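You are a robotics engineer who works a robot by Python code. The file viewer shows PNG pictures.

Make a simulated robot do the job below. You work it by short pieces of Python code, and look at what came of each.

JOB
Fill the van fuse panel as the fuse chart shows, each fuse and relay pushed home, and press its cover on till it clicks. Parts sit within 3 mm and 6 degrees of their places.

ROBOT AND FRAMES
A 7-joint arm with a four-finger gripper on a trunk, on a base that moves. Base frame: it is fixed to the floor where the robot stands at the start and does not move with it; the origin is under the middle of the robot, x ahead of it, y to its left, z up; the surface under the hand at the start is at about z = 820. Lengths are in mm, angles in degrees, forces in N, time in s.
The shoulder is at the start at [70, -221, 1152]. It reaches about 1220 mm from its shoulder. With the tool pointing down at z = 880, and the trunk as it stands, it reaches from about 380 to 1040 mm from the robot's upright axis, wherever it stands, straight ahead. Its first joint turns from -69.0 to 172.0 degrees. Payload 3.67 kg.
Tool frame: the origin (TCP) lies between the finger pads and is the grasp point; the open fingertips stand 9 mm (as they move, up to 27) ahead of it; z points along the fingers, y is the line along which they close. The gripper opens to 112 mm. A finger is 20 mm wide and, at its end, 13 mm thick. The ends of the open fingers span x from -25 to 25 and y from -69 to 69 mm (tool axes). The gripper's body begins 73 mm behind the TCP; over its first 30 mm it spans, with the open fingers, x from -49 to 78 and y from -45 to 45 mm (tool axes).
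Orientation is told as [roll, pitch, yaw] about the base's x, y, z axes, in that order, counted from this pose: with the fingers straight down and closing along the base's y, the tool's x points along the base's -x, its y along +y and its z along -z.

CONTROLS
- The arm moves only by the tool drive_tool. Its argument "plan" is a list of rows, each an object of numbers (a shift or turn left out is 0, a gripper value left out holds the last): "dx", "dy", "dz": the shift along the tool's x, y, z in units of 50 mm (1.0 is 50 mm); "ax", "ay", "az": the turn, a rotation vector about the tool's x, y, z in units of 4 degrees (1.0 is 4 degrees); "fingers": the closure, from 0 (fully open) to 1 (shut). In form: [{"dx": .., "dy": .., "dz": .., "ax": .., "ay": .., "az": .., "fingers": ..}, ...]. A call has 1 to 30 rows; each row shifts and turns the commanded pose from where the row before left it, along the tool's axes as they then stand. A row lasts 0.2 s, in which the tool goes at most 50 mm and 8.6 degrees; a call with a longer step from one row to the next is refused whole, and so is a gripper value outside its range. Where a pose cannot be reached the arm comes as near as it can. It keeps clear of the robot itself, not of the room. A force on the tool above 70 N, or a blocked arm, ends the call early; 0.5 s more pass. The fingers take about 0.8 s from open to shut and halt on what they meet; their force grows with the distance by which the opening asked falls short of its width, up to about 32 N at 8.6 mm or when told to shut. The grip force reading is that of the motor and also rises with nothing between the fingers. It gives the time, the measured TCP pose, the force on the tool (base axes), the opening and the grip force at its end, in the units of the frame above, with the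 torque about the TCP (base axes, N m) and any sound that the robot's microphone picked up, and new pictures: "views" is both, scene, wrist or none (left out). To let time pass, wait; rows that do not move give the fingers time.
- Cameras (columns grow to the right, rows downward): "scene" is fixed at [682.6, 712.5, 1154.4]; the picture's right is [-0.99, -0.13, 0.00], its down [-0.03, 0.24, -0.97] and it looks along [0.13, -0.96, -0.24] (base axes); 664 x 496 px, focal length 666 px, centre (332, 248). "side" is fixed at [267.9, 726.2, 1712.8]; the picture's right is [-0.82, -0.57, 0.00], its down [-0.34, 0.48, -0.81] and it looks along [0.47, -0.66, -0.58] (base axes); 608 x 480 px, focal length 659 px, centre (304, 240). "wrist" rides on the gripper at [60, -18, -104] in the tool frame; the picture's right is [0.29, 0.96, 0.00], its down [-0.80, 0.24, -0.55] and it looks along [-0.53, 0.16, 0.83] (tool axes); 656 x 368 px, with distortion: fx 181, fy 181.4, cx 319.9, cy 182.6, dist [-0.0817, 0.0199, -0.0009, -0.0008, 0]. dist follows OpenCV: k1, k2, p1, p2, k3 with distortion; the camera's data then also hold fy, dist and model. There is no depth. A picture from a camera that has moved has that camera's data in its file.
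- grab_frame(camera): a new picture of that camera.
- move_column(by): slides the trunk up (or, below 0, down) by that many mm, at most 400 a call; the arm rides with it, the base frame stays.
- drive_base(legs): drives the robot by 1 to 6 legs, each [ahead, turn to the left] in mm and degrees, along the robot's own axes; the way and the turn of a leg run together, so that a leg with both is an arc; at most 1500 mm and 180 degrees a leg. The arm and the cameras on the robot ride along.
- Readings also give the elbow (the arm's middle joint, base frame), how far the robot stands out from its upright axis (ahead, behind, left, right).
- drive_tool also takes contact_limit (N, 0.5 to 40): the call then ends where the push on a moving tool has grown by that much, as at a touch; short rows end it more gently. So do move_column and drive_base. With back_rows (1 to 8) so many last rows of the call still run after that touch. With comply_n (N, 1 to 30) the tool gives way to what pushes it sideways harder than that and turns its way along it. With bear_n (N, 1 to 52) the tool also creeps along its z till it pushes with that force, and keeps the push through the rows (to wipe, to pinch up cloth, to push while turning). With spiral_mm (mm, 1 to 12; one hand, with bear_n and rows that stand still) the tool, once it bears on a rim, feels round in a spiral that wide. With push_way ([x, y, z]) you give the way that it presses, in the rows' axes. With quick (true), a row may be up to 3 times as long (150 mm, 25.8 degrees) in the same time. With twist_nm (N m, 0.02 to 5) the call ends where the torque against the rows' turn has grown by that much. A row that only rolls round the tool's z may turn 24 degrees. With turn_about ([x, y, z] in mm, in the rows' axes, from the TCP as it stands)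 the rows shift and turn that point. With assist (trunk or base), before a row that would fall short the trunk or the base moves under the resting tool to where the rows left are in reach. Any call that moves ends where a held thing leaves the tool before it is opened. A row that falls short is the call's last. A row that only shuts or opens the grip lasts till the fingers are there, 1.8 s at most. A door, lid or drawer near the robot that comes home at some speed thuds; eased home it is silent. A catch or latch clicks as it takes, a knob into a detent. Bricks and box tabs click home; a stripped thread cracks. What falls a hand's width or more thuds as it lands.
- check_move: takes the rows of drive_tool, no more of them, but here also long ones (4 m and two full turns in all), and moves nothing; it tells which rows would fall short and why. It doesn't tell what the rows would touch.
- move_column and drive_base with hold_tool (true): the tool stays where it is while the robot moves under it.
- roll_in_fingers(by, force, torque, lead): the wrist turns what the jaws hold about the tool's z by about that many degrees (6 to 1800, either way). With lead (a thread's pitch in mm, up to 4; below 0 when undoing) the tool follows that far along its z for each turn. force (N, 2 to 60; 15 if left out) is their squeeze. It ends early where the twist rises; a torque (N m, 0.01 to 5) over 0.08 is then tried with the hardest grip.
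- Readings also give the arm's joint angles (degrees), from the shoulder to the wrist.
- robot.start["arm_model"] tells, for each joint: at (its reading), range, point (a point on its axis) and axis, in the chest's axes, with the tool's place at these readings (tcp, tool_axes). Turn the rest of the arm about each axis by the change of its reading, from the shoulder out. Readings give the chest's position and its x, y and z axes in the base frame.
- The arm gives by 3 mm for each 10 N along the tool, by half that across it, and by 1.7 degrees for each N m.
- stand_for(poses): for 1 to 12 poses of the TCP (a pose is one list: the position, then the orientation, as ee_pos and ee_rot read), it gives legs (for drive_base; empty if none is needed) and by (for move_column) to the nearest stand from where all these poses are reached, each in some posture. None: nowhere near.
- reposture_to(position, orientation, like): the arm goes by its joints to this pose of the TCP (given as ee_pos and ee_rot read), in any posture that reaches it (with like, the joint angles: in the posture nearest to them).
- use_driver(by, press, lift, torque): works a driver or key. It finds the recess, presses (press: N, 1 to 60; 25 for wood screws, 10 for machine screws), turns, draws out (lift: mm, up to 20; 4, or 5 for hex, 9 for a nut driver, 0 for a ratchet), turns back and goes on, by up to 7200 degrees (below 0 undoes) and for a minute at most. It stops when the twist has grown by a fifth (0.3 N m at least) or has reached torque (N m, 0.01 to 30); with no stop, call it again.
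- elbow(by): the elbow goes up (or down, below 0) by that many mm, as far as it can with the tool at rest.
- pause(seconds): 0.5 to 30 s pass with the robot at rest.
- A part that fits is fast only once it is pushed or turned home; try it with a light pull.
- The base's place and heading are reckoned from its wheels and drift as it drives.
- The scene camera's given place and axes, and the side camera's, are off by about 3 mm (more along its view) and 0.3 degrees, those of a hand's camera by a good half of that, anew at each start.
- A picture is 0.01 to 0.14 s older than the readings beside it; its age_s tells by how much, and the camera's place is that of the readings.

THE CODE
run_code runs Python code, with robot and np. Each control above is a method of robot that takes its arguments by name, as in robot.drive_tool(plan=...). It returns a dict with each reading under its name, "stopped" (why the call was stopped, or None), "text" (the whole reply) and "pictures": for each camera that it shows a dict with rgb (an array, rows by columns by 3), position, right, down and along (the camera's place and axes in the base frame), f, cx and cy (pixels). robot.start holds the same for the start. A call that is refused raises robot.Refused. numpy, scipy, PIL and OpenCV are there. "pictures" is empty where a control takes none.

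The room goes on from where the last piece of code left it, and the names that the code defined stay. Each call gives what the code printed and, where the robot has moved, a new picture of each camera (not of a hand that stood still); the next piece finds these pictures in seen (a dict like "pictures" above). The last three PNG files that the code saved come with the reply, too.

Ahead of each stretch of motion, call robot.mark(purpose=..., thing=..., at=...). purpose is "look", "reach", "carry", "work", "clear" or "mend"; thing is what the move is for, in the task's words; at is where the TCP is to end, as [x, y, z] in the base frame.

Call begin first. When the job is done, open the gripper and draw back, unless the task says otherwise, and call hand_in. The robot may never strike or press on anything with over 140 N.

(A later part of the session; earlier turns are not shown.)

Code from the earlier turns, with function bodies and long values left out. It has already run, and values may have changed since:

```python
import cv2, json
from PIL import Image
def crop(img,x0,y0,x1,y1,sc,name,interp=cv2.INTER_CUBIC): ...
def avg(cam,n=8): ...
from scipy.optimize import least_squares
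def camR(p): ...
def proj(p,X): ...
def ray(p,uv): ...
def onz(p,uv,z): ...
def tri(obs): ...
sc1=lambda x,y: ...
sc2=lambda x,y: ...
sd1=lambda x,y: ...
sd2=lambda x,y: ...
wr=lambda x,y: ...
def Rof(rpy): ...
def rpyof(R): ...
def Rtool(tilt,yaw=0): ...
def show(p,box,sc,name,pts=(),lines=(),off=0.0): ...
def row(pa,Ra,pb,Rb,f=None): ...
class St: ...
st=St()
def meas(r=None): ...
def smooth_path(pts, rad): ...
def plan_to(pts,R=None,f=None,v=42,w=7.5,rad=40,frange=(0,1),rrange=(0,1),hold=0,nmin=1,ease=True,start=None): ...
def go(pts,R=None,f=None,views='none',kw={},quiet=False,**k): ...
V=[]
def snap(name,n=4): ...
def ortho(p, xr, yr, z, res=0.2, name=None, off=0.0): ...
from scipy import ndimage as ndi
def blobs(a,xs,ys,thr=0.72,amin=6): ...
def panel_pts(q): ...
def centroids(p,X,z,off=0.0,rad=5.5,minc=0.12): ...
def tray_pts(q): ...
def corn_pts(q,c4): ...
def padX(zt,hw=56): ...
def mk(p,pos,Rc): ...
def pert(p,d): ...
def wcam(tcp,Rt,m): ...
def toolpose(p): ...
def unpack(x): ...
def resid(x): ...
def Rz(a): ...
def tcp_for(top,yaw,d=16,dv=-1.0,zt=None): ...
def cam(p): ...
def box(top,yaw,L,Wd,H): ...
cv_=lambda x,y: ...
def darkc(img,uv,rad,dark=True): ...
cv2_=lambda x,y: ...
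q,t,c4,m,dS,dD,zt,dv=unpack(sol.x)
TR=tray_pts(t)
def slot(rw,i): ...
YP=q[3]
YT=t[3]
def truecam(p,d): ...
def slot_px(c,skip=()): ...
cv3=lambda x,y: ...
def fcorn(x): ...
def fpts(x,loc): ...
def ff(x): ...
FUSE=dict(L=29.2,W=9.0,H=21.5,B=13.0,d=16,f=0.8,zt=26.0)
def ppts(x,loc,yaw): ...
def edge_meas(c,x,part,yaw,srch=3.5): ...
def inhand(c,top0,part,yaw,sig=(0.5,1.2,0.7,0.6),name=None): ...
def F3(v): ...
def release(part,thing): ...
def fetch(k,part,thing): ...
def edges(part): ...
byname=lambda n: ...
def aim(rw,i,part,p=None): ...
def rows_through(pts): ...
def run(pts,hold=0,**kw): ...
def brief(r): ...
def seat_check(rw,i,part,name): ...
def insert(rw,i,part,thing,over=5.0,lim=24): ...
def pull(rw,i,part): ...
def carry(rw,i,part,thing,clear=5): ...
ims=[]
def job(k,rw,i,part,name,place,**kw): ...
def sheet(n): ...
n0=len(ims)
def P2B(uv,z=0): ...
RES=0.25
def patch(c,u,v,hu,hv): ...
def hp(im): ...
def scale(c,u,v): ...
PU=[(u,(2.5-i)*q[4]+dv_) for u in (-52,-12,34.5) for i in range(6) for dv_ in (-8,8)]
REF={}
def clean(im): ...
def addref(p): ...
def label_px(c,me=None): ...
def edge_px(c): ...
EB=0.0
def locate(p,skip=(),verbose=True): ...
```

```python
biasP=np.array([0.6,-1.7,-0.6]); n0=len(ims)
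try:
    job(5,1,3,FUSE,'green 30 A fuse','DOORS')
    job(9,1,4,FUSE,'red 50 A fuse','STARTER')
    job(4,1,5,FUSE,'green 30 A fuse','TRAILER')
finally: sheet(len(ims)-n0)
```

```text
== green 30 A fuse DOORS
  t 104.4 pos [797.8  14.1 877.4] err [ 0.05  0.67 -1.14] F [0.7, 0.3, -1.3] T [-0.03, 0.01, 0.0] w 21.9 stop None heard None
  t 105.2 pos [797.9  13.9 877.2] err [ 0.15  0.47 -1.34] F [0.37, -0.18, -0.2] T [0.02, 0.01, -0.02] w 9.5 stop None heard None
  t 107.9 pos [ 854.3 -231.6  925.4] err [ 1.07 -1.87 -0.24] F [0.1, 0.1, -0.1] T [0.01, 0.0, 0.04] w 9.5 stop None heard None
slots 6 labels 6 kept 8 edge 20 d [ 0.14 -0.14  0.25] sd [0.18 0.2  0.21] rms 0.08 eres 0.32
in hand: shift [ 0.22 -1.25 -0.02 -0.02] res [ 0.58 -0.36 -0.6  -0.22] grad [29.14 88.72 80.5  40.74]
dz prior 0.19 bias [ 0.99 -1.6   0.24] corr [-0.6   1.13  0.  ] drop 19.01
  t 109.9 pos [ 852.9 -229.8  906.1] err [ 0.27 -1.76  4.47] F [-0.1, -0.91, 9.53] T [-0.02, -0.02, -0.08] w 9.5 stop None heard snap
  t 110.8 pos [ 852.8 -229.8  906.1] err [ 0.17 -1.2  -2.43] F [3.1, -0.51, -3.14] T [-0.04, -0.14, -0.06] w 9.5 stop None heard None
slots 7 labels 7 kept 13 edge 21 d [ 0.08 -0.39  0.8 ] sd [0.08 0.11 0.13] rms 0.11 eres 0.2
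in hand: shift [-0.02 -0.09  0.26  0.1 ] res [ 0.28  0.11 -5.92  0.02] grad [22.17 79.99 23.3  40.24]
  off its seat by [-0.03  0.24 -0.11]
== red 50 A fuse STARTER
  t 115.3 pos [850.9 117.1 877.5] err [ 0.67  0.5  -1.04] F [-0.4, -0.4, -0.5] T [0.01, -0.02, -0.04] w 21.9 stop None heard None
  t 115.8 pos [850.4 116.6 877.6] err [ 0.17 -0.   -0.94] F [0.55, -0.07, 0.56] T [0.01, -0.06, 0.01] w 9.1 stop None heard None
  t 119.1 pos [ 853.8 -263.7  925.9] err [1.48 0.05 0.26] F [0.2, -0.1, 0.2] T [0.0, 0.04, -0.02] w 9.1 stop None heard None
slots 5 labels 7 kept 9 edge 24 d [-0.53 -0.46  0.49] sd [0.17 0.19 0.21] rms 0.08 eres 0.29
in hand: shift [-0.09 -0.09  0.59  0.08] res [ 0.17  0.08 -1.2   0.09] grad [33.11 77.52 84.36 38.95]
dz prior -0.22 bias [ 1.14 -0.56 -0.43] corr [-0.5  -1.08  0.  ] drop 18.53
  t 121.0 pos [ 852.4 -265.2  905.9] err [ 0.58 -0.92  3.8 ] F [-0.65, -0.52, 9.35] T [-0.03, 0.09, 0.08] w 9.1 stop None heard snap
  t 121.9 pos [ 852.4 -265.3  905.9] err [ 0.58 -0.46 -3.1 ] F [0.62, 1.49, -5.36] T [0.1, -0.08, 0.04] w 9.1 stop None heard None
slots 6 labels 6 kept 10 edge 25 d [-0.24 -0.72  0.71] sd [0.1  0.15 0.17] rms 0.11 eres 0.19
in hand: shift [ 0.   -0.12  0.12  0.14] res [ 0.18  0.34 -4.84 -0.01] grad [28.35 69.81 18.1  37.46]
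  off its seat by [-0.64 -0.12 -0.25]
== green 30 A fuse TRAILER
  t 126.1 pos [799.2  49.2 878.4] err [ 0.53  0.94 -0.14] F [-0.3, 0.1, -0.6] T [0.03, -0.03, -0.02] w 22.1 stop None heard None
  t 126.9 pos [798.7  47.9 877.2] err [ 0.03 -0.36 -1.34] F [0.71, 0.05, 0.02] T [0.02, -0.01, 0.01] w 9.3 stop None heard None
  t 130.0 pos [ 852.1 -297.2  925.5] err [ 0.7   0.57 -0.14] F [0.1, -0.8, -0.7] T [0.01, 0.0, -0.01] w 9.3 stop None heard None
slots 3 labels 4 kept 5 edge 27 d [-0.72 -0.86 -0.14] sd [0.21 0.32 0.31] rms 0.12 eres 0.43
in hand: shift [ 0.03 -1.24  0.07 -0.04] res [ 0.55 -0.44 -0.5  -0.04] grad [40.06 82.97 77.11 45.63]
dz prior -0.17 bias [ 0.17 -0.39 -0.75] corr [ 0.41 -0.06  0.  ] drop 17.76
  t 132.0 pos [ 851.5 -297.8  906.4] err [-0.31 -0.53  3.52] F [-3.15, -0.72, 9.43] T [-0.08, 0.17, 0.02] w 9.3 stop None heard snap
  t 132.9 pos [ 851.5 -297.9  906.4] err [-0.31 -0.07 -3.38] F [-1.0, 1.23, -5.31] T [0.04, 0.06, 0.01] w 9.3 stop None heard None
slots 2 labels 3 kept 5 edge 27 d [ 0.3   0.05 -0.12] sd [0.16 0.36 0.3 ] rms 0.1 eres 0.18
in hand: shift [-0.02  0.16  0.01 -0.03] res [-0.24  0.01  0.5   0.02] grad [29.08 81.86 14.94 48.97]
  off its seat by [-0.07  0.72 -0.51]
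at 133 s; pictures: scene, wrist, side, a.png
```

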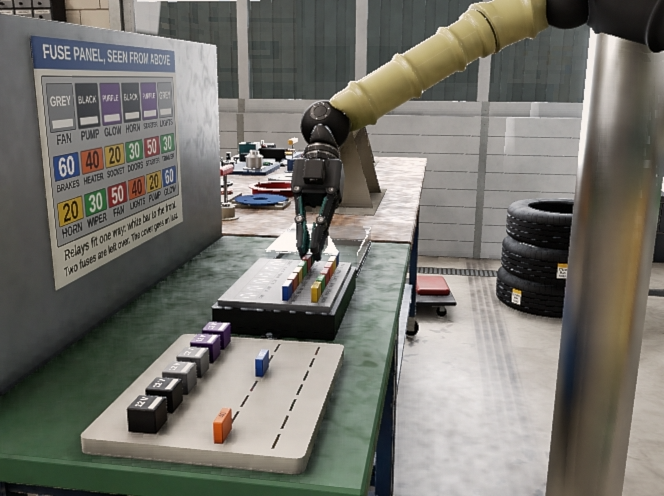

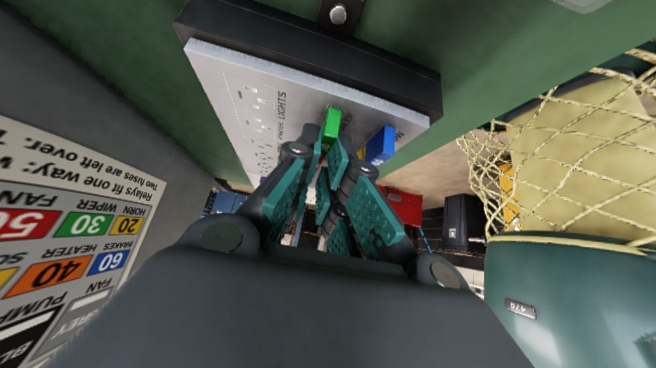

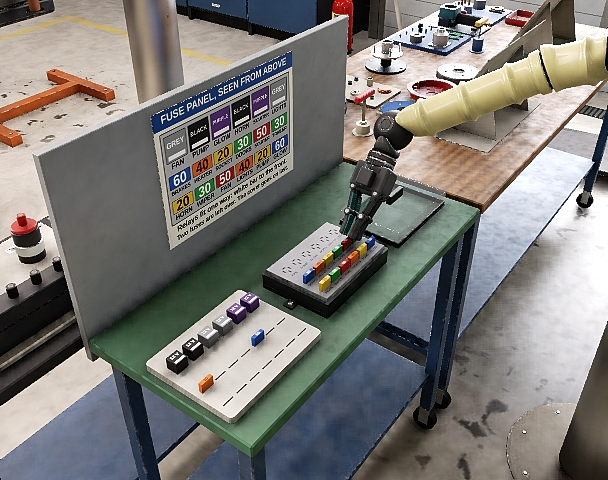

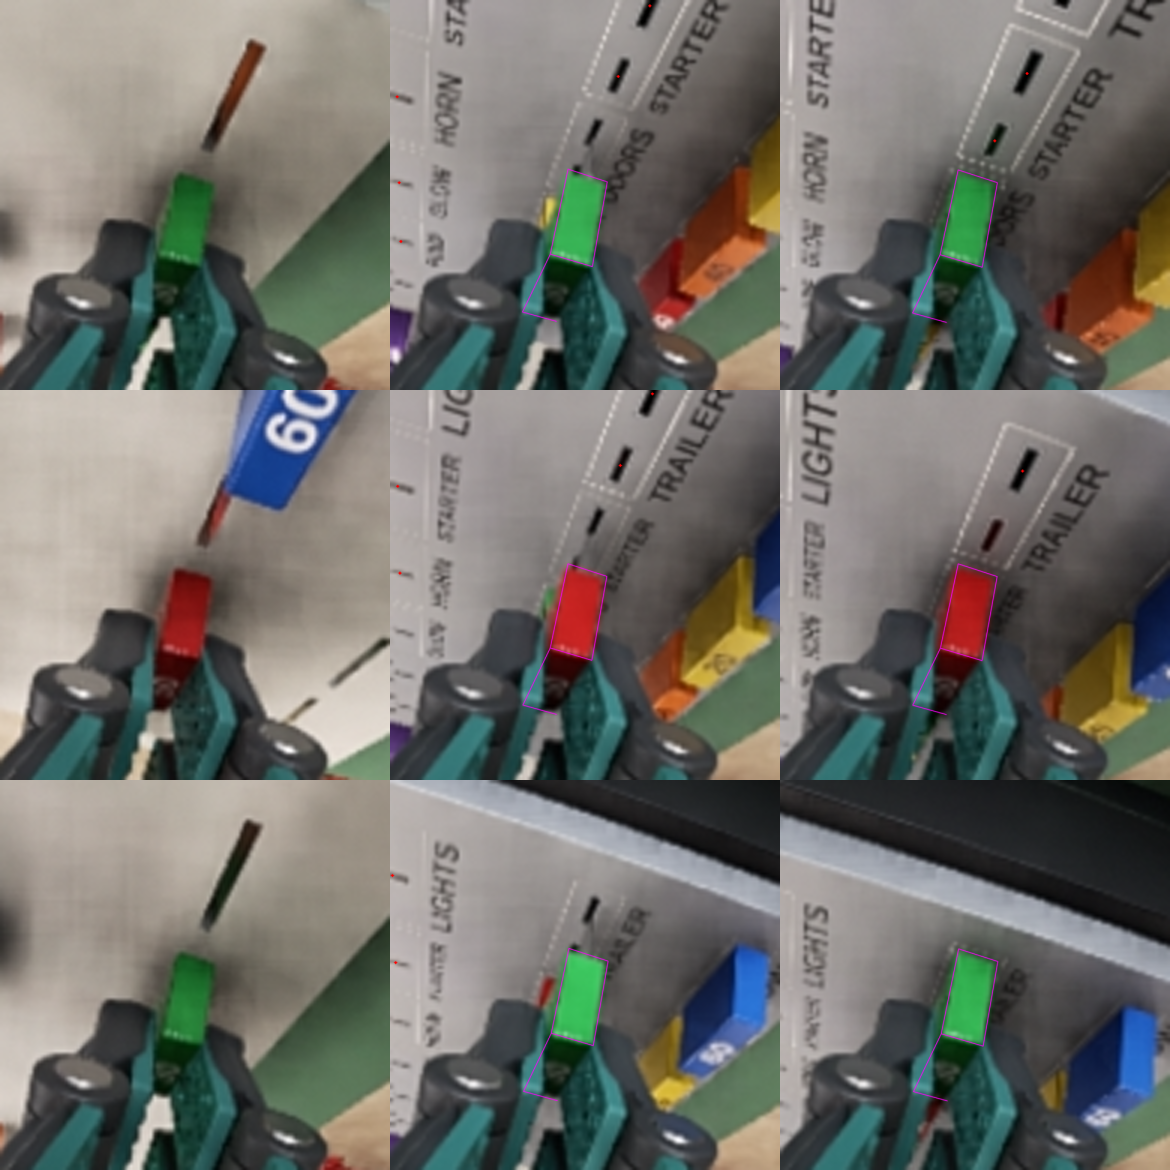

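```python
RT=[np.array([t[0],t[1],t[8]])+Rz(YT)@np.array([t[7]+8.3,t[9]+(2.5-i)*t[6],0]) for i in range(6)]
print(np.array(RT))
def boxl(top,yaw,L,Wd,H):
    c=[np.array(top)+Rz(yaw)@np.array([a*Wd/2,b*L/2,-h*H]) for h in (0,1) for a,b in ((-1,-1),(1,-1),(1,1),(-1,1))]
    return [np.array([c[0],c[1],c[2],c[3],c[0]]),np.array([c[1],c[5],c[4],c[0]]),np.array([c[4],c[7],c[3]])]
cT=truecam(V[2],dv[2])[0]; cP=truecam(V[3],dv[3])[0]
show(cT,(230,20,300,140),9,'a.png',[],sum([boxl(X,YT,28,28,25) for X in RT[3:]],[]),off=0.5)
show(cP,(95,0,215,100),9,'b.png',[],sum([boxl(X,YT,28,28,25) for X in RT[:2]],[]),off=0.5)
pp=byname('grip9'); crop(pp['rgb'],0,0,260,170,5,'c.png')
```

```text
[[927.39 177.79 861.61]
 [926.34 138.03 861.61]
 [925.3   98.26 861.61]
 [924.26  58.49 861.61]
 [923.22  18.73 861.61]
 [922.18 -21.04 861.61]]
at 133 s; pictures: a.png, b.png, c.png
```

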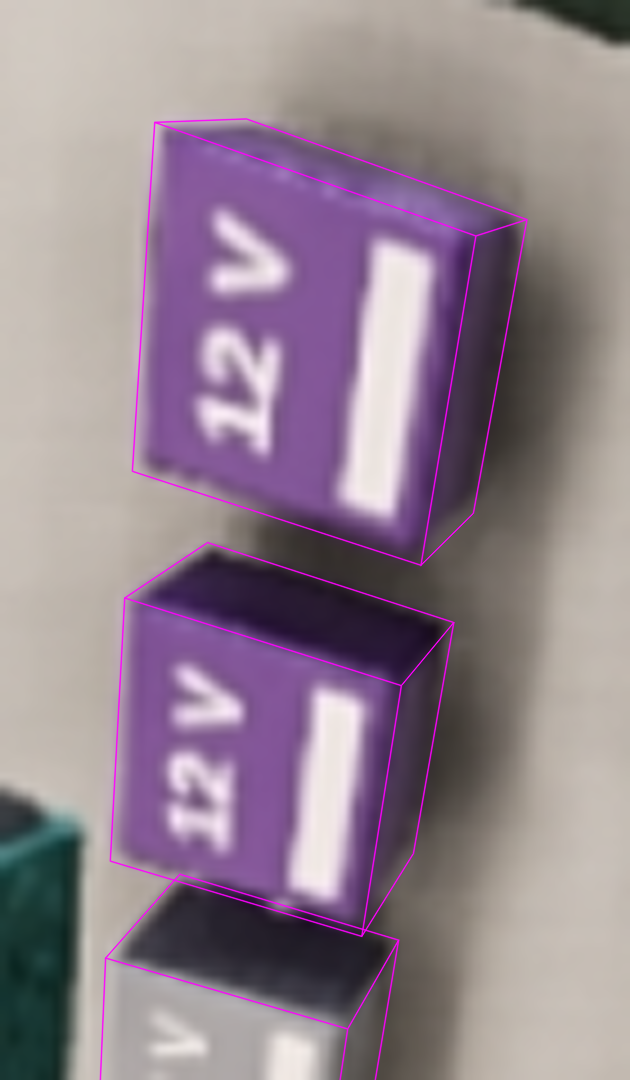

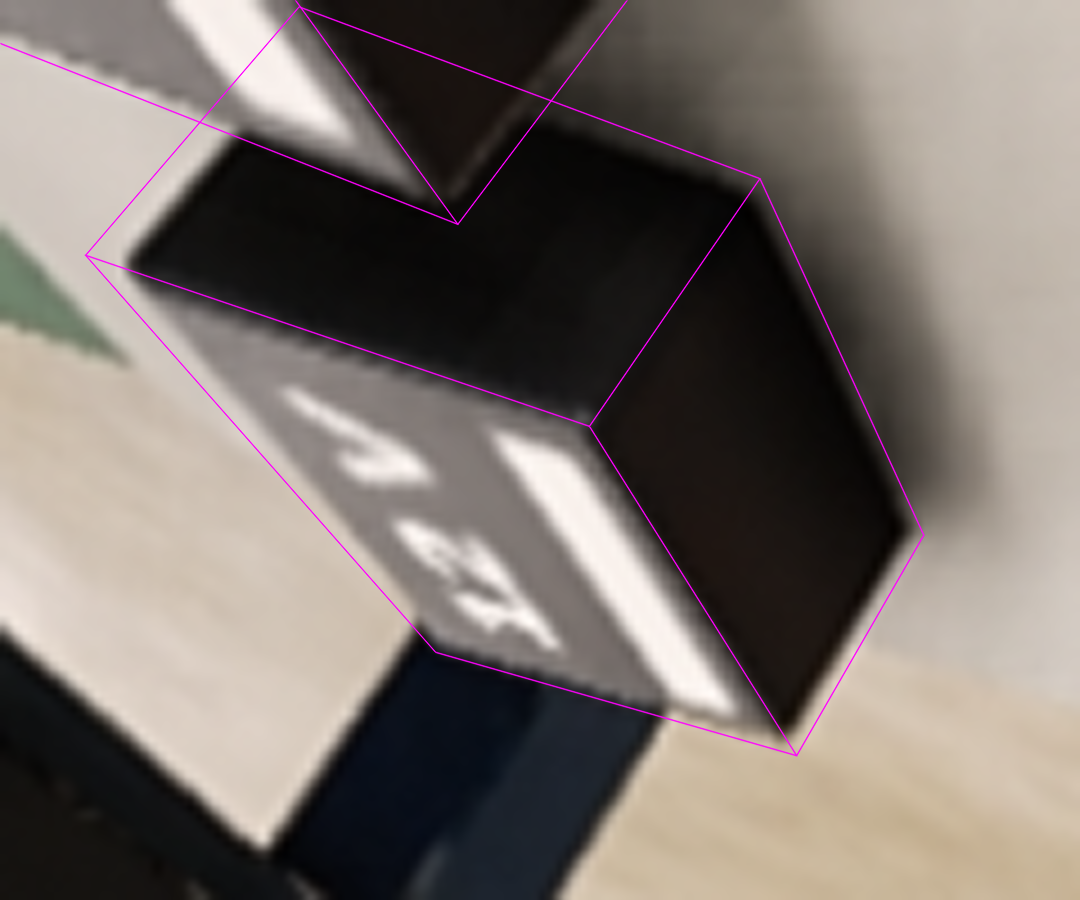

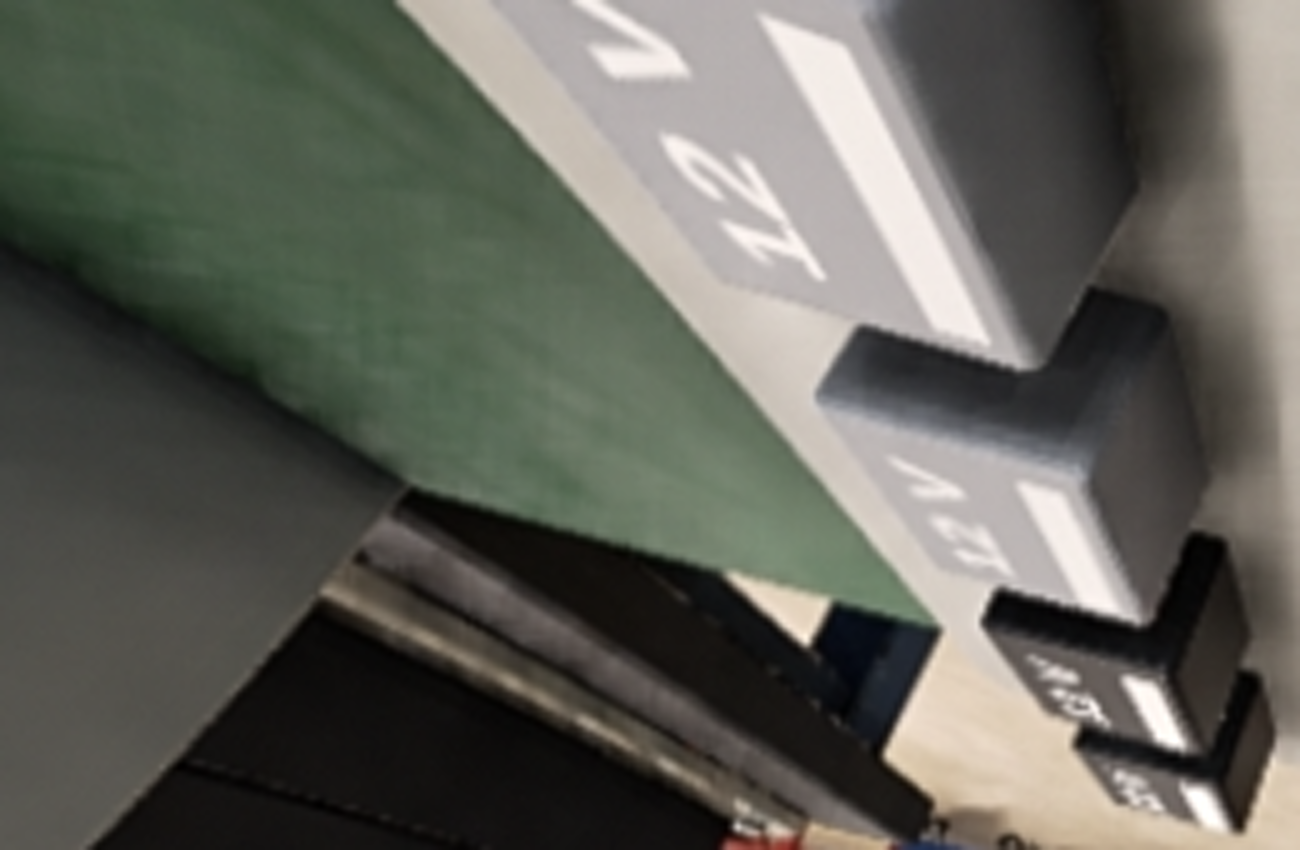

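```python
RELAY=dict(L=28.0,W=28.0,H=25.0,B=11.5,d=16,f=0.62,zt=25.3,up=34)
g_,R_=tcp_for(RT[0],YT,16,zt=25.3); RELAY['it']=R_.T@(RT[0]-g_)+np.array([0.44,0.09,0.25]); RELAY['zg']=FUSE['zg']+(g_[2]-tcp_for(TR[0],YT,16,zt=26)[0][2])
RELAY['eb']=dict(FUSE['eb']); print(RELAY)
def edges(part):
    L,Wd,H=part['L'],part['W'],part['H']
    if part is RELAY:
        return {'bot':((Wd*.35,-L/2,-H),(-Wd*.35,-L/2,-H)),'top':((Wd*.3,-L/2,0),(-Wd*.3,-L/2,0)),
            'far':((Wd*.3,L/2,0),(-Wd*.15,L/2,0)),'right':((-Wd/2,-L/2,-H*.9),(-Wd/2,-L/2,-H*.45))}
    return {'bot':((Wd*.33,-L/2,-H),(-Wd*.33,-L/2,-H)),'top':((Wd*.3,-L/2,0),(-Wd*.3,-L/2,0)),
            'far':((-Wd*.15,L/2,0),(-Wd*.42,L/2,0)),'right':((-Wd/2,-L/2,-H*.9),(-Wd/2,-L/2,-H*.25))}
bias=np.array([0.6,0.0,-0.4])
def fetch(k,part,thing):
    g,R=tcp_for(TR[k] if k<14 else RT[k-14],YT,part['d'],zt=part['zt']); g=g-bias
    robot.mark(purpose='reach',thing=thing,at=F3(g))
    r=go([st.p+[0,0,40],g+[0,0,58],g],R,f=part['f'],rad=18,frange=(0.2,1),rrange=(0.15,0.85))
    assert r['stopped'] is None and np.linalg.norm(r['wrist_force'])<4
    r=go([st.p],f=1.0)
    assert abs(r['grip_width']-part['W'])<2.5 and np.linalg.norm(r['wrist_force'])<9
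    return snap('grip%d'%k,2)
release(*st.held); st.held=None
p=fetch(17,RELAY,'grey relay'); crop(p['rgb'],250,50,410,190,6,'a.png')
biasP=np.array([0.8,-1.2,-0.5])
im=carry(2,0,RELAY,'grey relay to FAN',clear=6); Image.fromarray(im).save('b.png')
S1=avg('scene',4); D1=avg('side',4)
a=np.hstack([cv2.resize(S1['rgb'][250:315,225:285],None,fx=11,fy=11,interpolation=cv2.INTER_CUBIC),cv2.resize(D1['rgb'][225:290,260:320],None,fx=11,fy=11,interpolation=cv2.INTER_CUBIC)]); Image.fromarray(a).save('c.png')
```

```text
{'L': 28.0, 'W': 28.0, 'H': 25.0, 'B': 11.5, 'd': 16, 'f': 0.62, 'zt': 25.3, 'up': 34, 'it': array([14.39,  0.09, 13.94]), 'zg': np.float64(879.9193736704909), 'eb': {'bot': np.float64(0.9078378019959469), 'top': np.float64(0.2627599864301325), 'far': np.float64(-1.0494719614165036), 'right': np.float64(0.6615731722186621)}}
  t 137.4 pos [922.5  60.5 881.7] err [-1.21  0.12  0.24] F [0.2, 0.2, -0.2] T [-0.01, -0.01, -0.03] w 42.0 stop None heard None
  t 137.9 pos [923.   60.7 881.4] err [-0.71  0.32 -0.06] F [0.71, 0.01, -0.11] T [0.03, -0.08, 0.01] w 28.0 stop None heard None
  t 140.4 pos [ 912.6 -131.   926.9] err [ 0.82 -1.77 -1.1 ] F [0.5, 0.0, -1.2] T [0.0, -0.02, -0.03] w 28.0 stop None heard None
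slots 7 labels 3 kept 10 edge 9 d [-0.06  1.05  0.92] sd [0.29 0.28 0.34] rms 0.21 eres 0.83
in hand: shift [ 0.05 -0.95 -0.35  0.05] res [ 0.12  0.21 -0.34 -0.06] grad [72.28 82.33 97.97 46.48]
dz prior -0.97 bias [ 0.94 -0.   -0.13] corr [-0.18 -0.22  0.  ] drop 16.55
at 140 s; pictures: scene, wrist, side, a.png, b.png, c.png
```

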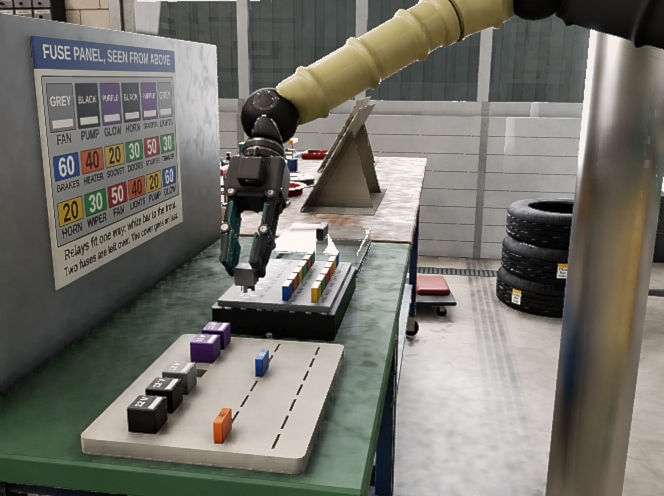

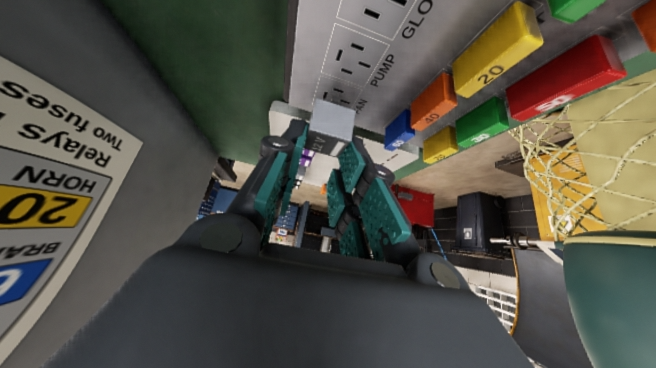

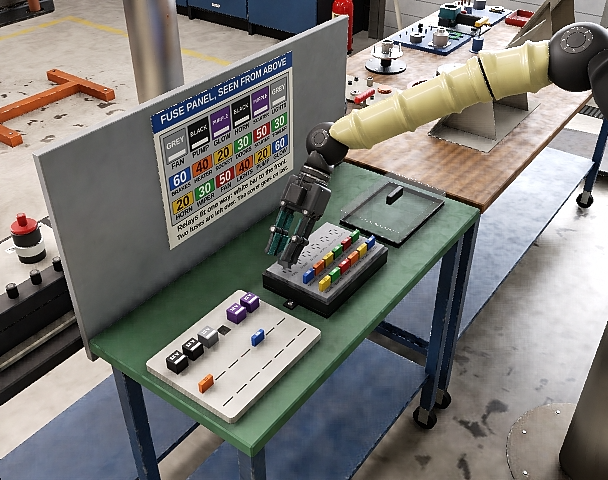

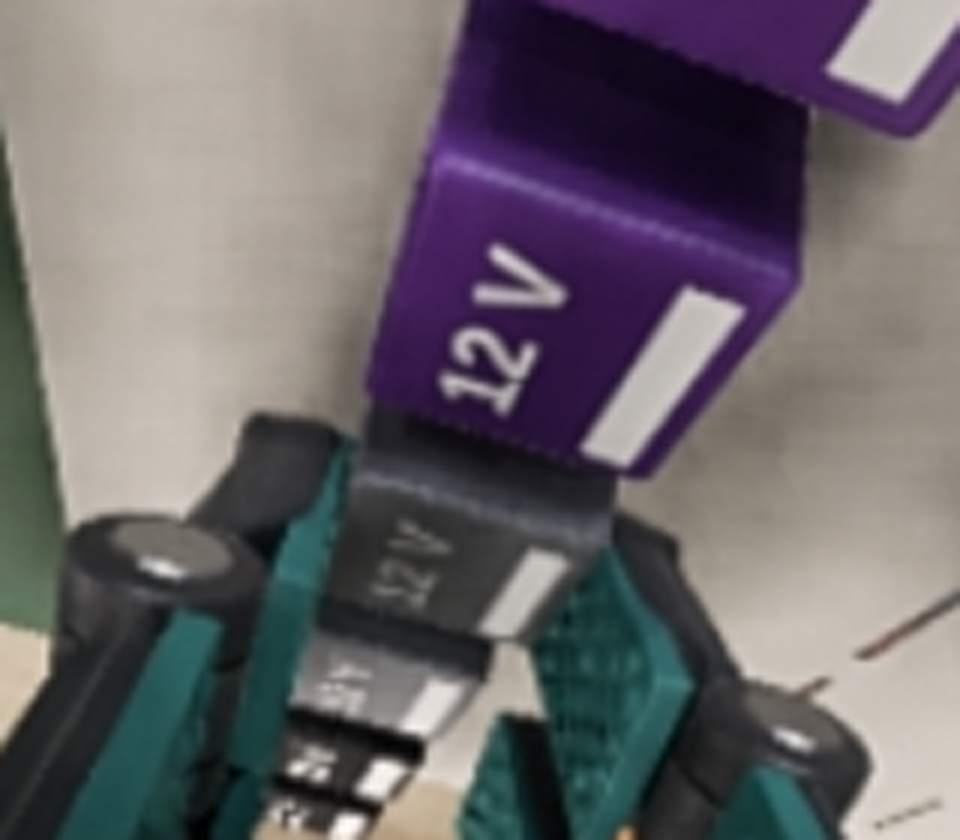

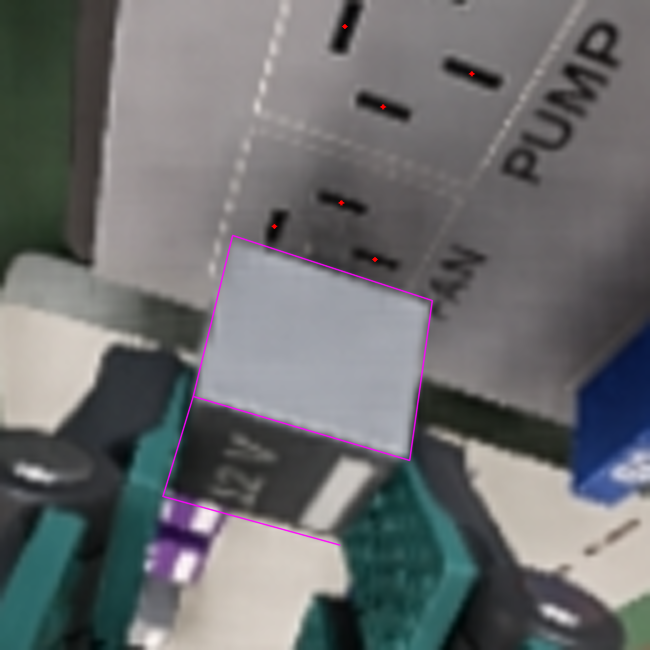

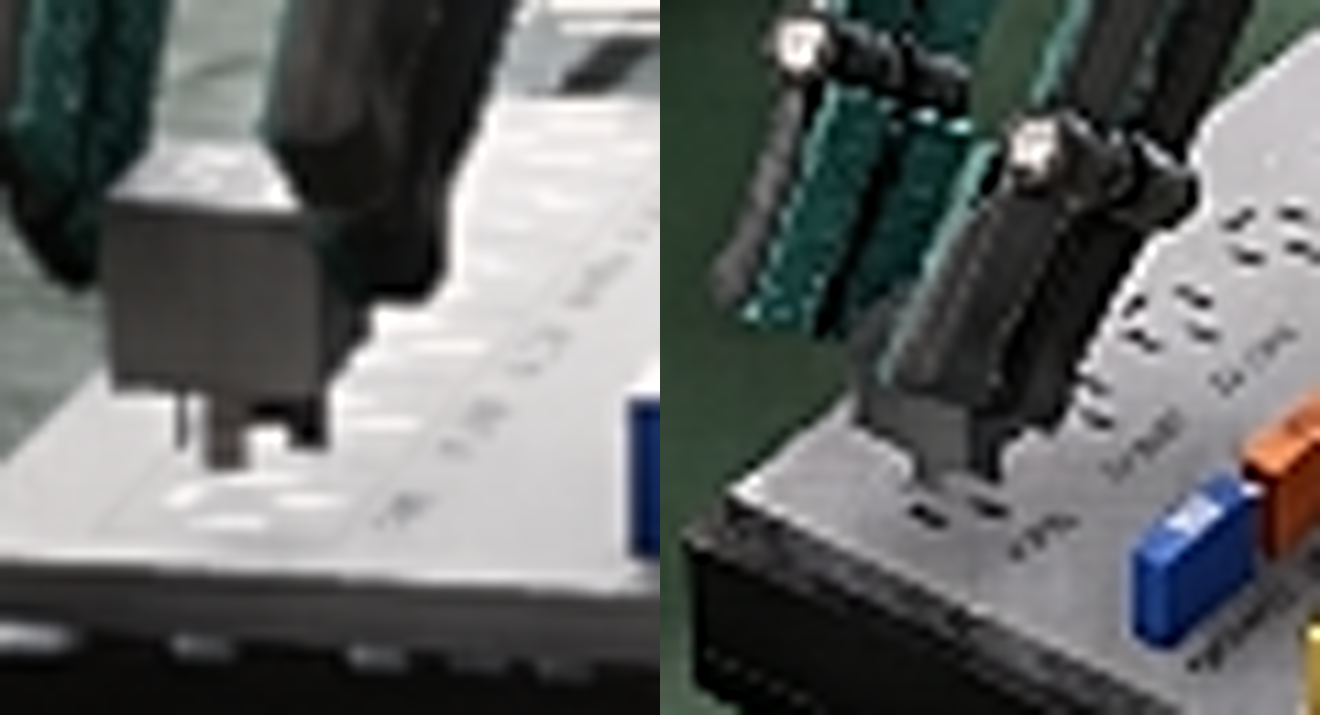

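```python
p=byname('hov20'); c,tp,Rm=truecam(p,p['d']); top=tp+Rm@st.it; print(top, slot(2,0))
cS=pert(S1,dS); cS['rgb']=S1['rgb']; cD=pert(D1,dD); cD['rgb']=D1['rgb']
def relay_lines(top):
    Q=Rz(YP); L=[np.array([top+Q@[a*14,14,-h*25] for a,h in ((-1,0),(-1,1),(1,1),(1,0),(-1,0))]),np.array([top+Q@[-14,b*14,-25] for b in (-1,1)])]
    for (u,v,du,dv_) in ((7.95,0,0,3.15),(0,8.45,3.15,0),(-8.27,0,3.15,0)):
        L.append(np.array([top+Q@[u+a*du,v+a*dv_,-25-h*11.5] for a,h in ((-1,0),(-1,1),(1,1),(1,0))]))
    return L
a=show(cS,(228,258,268,305),18,None,panel_pts(q)[4:8],relay_lines(top)); b=show(cD,(268,240,308,287),18,None,panel_pts(q)[4:8],relay_lines(top))
Image.fromarray(np.hstack([a,b])).save('a.png')
e=proj(c,panel_pts(q))-p['slots']; print([(j,e[j].round(2).tolist()) for j in range(48) if not np.isnan(e[j,0])])
a,xs,ys=ortho(c,(870,960),(-200,-100),q[2],0.12,'b.png')
```

```text
[ 912.61 -132.3   906.62] [ 912.43 -132.49  865.07]
[(4, [-0.39, -0.29]), (6, [-0.22, -0.03]), (7, [0.36, 0.17]), (12, [-0.29, -0.06]), (13, [-0.14, -0.02]), (14, [-0.2, -0.16]), (15, [-0.28, -0.08])]
at 140 s; pictures: a.png, b.png
```

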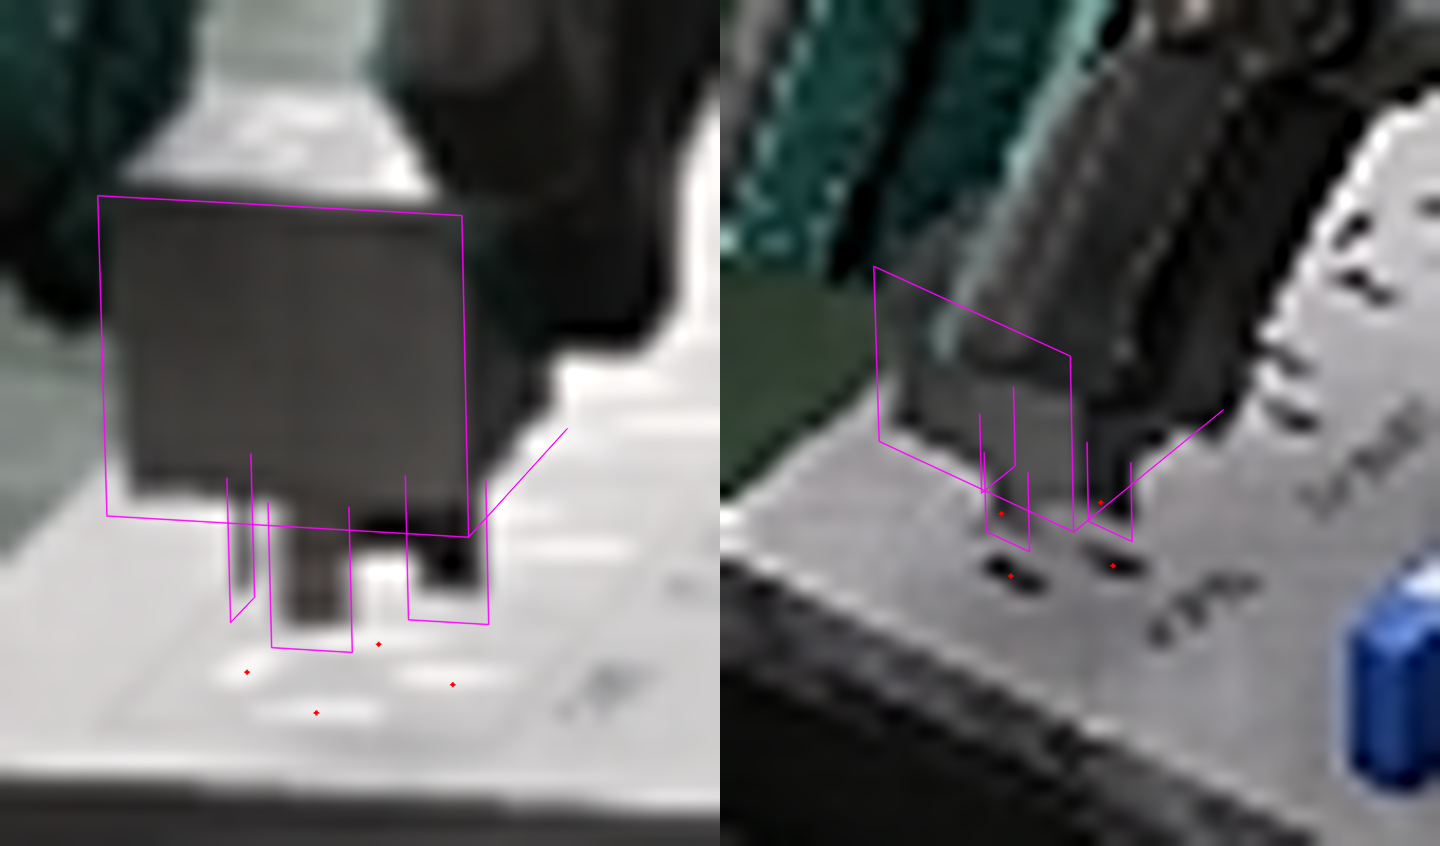

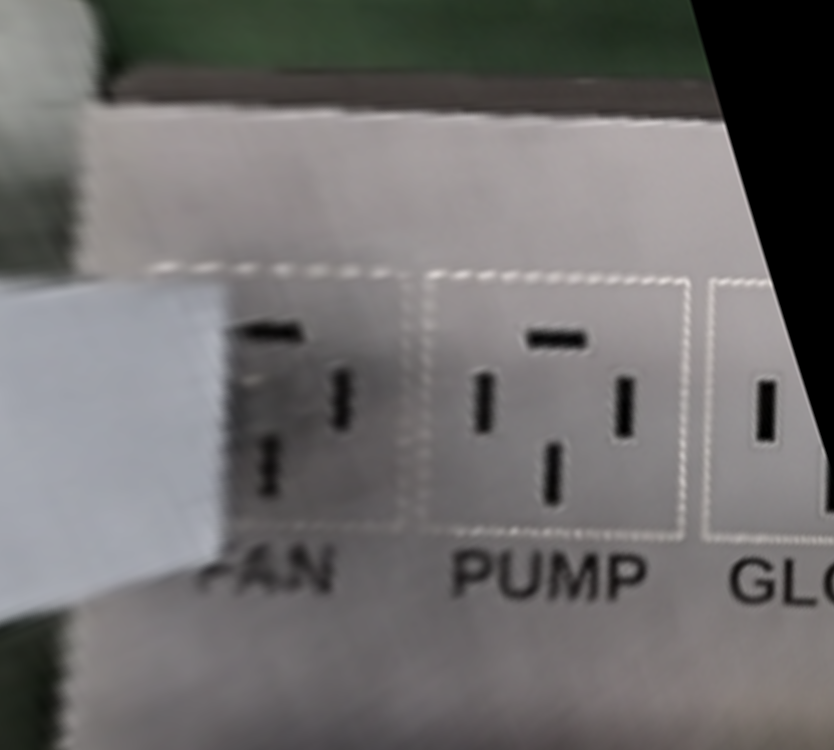

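```python
st.corr=st.corr+[0,0.7,0]; st.drop+=0.8; st.it=st.it+Rm.T@np.array([0,-0.7,0.8])
def seat_check(rw,i,part,name):
    p=snap(name,2); c,tp,Rm=locate(p)
    x,im=inhand(c,tp+Rm@st.it,part,YP,sig=(0.5,.6,.6,0.4),name=True)
    e=x[:3]-slot(rw,i)-[0,0,part['H']]; print('  off its seat by',e,' rigid',tp+Rm@st.it-slot(rw,i)-[0,0,part['H']]); st.im2=im; return e
try: insert(2,0,RELAY,'push grey relay home in FAN',over=5.5,lim=26)
finally:
    S1=avg('scene',4); crop(S1['rgb'],225,250,285,315,11,'c.png'); Image.fromarray(st.im2).save('b.png')
```

```text
t 142.3 pos [ 913.  -127.5  912.3] err [1.4  0.64 7.15] F [-1.02, -0.36, 13.51] T [-0.1, 0.06, -0.03] w 28.0 stop None heard snap
  t 143.2 pos [ 913.1 -127.5  912.3] err [ 1.5   1.24 -0.25] F [-0.31, -1.4, -2.16] T [-0.01, 0.05, 0.0] w 28.0 stop None heard None
slots 6 labels 4 kept 10 edge 9 d [-0.38 -0.77  0.13] sd [0.24 0.14 0.2 ] rms 0.2 eres 0.94
in hand: shift [ 0.03  0.02 -0.22  0.1 ] res [-0.3   0.56  0.1  -0.03] grad [69.95 77.58 47.09 68.91]
  off its seat by [-0.13 -0.02  0.88]  rigid [-0.16 -0.04  1.1 ]
at 143 s; pictures: scene, wrist, side, c.png, b.png
```

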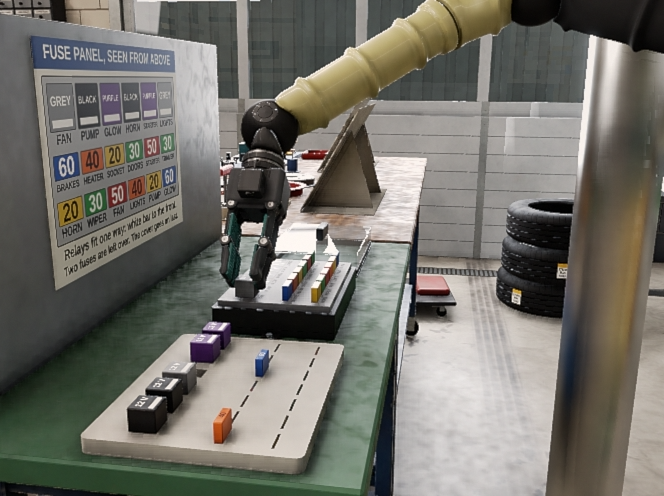

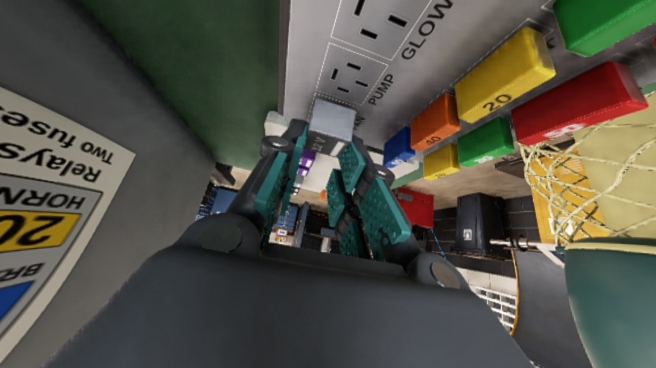

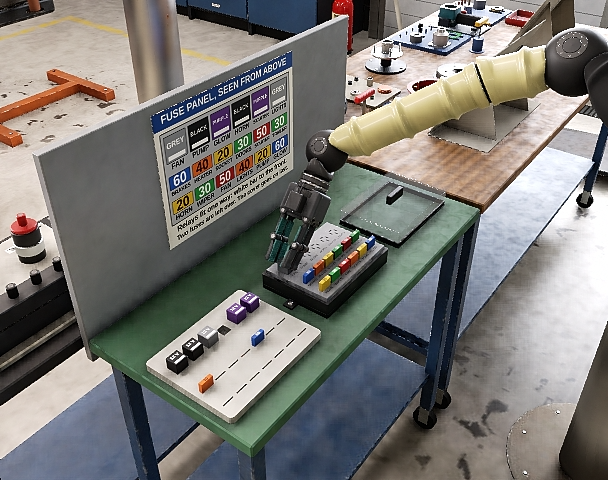

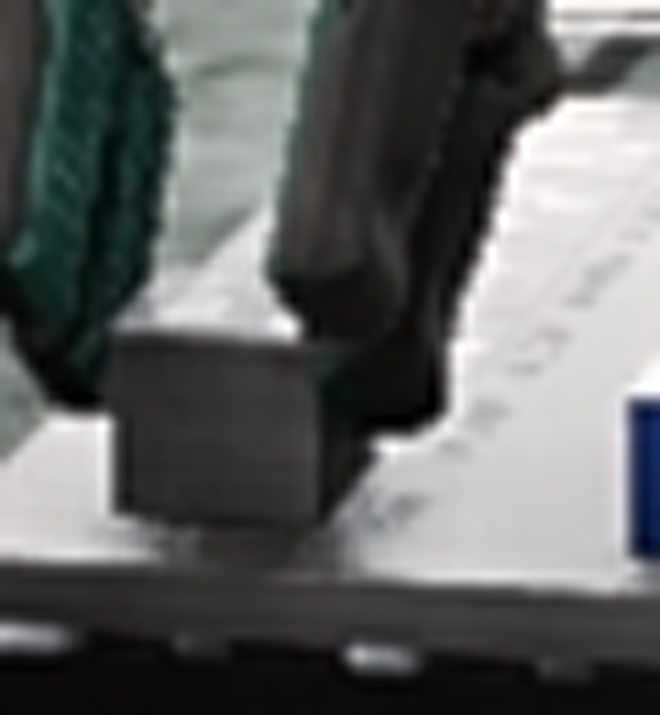

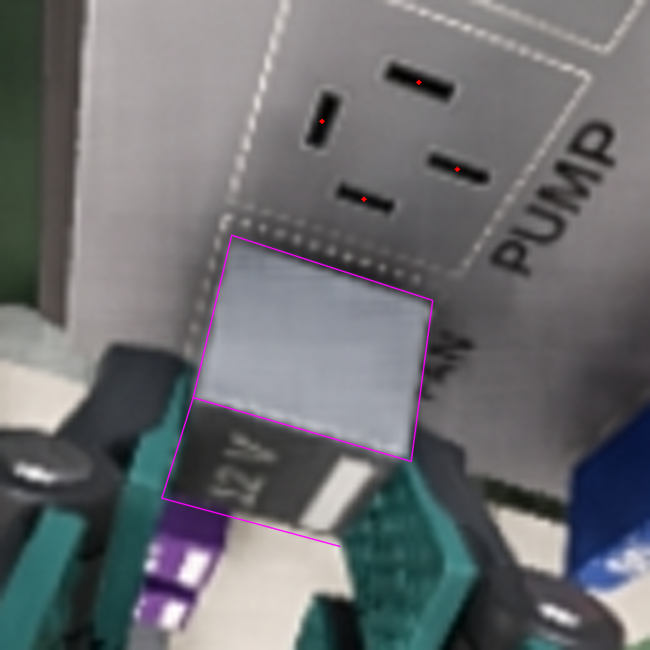

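```python
S1=avg('scene',8); cS=pert(S1,dS); cS['rgb']=S1['rgb']
def zprofile(c,centre,half,zs,us):
    Q=Rz(YP); out=[]
    for z in zs:
        X=np.array([centre+Q@[u,half,z] for u in us]); px=proj(c,X)-0.5
        out.append([ndi.map_coordinates(c['rgb'][...,k].astype(float),[px[:,1],px[:,0]],order=1).mean() for k in range(3)])
    return np.array(out)
zs=np.arange(-8,34,0.2)
def peaks(pr):
    g=np.linalg.norm(np.gradient(ndi.gaussian_filter1d(pr,2,axis=0),axis=0),axis=1); 
    return [(round(zs[i],1),round(g[i],1)) for i in range(1,len(g)-1) if g[i]>g[i-1] and g[i]>=g[i+1] and g[i]>1.0]
print('relay seat',peaks(zprofile(cS,slot(2,0),14,zs,np.linspace(-8,8,9))))
print('fuse seat',peaks(zprofile(cS,slot(1,0),14.6,zs,np.linspace(-2,2,5))),peaks(zprofile(cS,slot(0,0),14.6,zs,np.linspace(-2,2,5))))
print('tray relay',peaks(zprofile(cS,RT[0]-[0,0,24.66],14,zs,np.linspace(-8,8,9))),'tray purple',peaks(zprofile(cS,RT[4]-[0,0,24.66],14,zs,np.linspace(-10,-4,9))))
print('tray fuse',peaks(zprofile(cS,TR[7]-[0,0,21.5],14.6,zs,np.linspace(-2,2,5))),peaks(zprofile(cS,TR[11]-[0,0,21.5],14.6,zs,np.linspace(-2,2,5))))
```

```text
relay seat [(np.float64(-5.0), np.float64(2.3)), (np.float64(-2.0), np.float64(1.2)), (np.float64(1.2), np.float64(5.2)), (np.float64(3.6), np.float64(1.4)), (np.float64(26.2), np.float64(18.8)), (np.float64(29.4), np.float64(1.4)), (np.float64(33.2), np.float64(3.8))]
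fuse seat [(np.float64(-3.6), np.float64(8.7)), (np.float64(0.8), np.float64(14.0)), (np.float64(3.6), np.float64(2.5)), (np.float64(18.8), np.float64(2.4)), (np.float64(21.6), np.float64(31.0)), (np.float64(25.8), np.float64(1.6)), (np.float64(28.8), np.float64(1.4))] [(np.float64(-3.8), np.float64(14.6)), (np.float64(0.4), np.float64(17.4)), (np.float64(3.4), np.float64(3.6)), (np.float64(13.2), np.float64(1.3)), (np.float64(21.4), np.float64(22.9)), (np.float64(24.4), np.float64(1.1)), (np.float64(27.0), np.float64(2.2)), (np.float64(29.8), np.float64(5.1))]
tray relay [(np.float64(-4.8), np.float64(2.6)), (np.float64(0.6), np.float64(19.4)), (np.float64(3.2), np.float64(1.1)), (np.float64(25.4), np.float64(12.0)), (np.float64(27.6), np.float64(5.5)), (np.float64(29.2), np.float64(4.0)), (np.float64(30.8), np.float64(6.1)), (np.float64(32.6), np.float64(5.9))] tray purple [(np.float64(-7.6), np.float64(3.1)), (np.float64(-5.2), np.float64(3.4)), (np.float64(1.0), np.float64(15.1)), (np.float64(3.6), np.float64(2.3)), (np.float64(25.4), np.float64(22.5)), (np.float64(28.8), np.float64(5.4)), (np.float64(32.6), np.float64(6.4))]
tray fuse [(np.float64(-6.6), np.float64(10.9)), (np.float64(-4.8), np.float64(1.2)), (np.float64(-2.6), np.float64(1.5)), (np.float64(0.6), np.float64(26.6)), (np.float64(2.6), np.float64(4.4)), (np.float64(4.4), np.float64(2.8)), (np.float64(11.4), np.float64(1.1)), (np.float64(21.8), np.float64(9.1)), (np.float64(27.2), np.float64(2.3)), (np.float64(29.2), np.float64(3.3))] [(np.float64(-5.4), np.float64(6.1)), (np.float64(-3.8), np.float64(3.9)), (np.float64(1.0), np.float64(18.7)), (np.float64(3.4), np.float64(3.0)), (np.float64(11.6), np.float64(1.6)), (np.float64(22.0), np.float64(17.3)), (np.float64(24.0), np.float64(1.7)), (np.float64(25.8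), np.float64(5.1)), (np.float64(28.0), np.float64(1.3))]
at 143 s; pictures: none, as the robot has not moved
```

```python
robot.mark(purpose='work',thing='push grey relay home in FAN',at=F3(st.seat))
a=st.seat.copy()
r=run([a+[0,0.3,-2],a+[0,0.7,-6],a+[0,1.0,-9]],hold=2); print(r['wrist_force'])
e=seat_check(2,0,RELAY,'press20')
r=run([a+[0,0.5,-3],a+[0,0,1.0]],hold=0)
```

```text
t 144.3 pos [ 912.3 -129.   911.6] err [ 0.7  -1.26  9.95] F [-1.44, -1.45, 17.2] T [-0.08, 0.15, -0.04] w 28.0 stop None heard None
[-1.3, -1.4, 17.8]
slots 6 labels 3 kept 9 edge 9 d [-0.34 -0.14 -0.67] sd [0.23 0.15 0.21] rms 0.16 eres 1.05
in hand: shift [ 0.05  0.08 -0.22  0.12] res [-0.42  0.72  0.15 -0.05] grad [61.25 77.4  41.06 69.1 ]
  off its seat by [-0.14  0.03 -0.06]  rigid [-0.18 -0.06  0.15]
  t 144.9 pos [ 912.4 -129.   911.6] err [ 0.8  -0.26 -0.05] F [-0.5, -1.4, -2.3] T [-0.04, 0.06, -0.03] w 28.0 stop None heard None
at 145 s; pictures: scene, wrist, side
```

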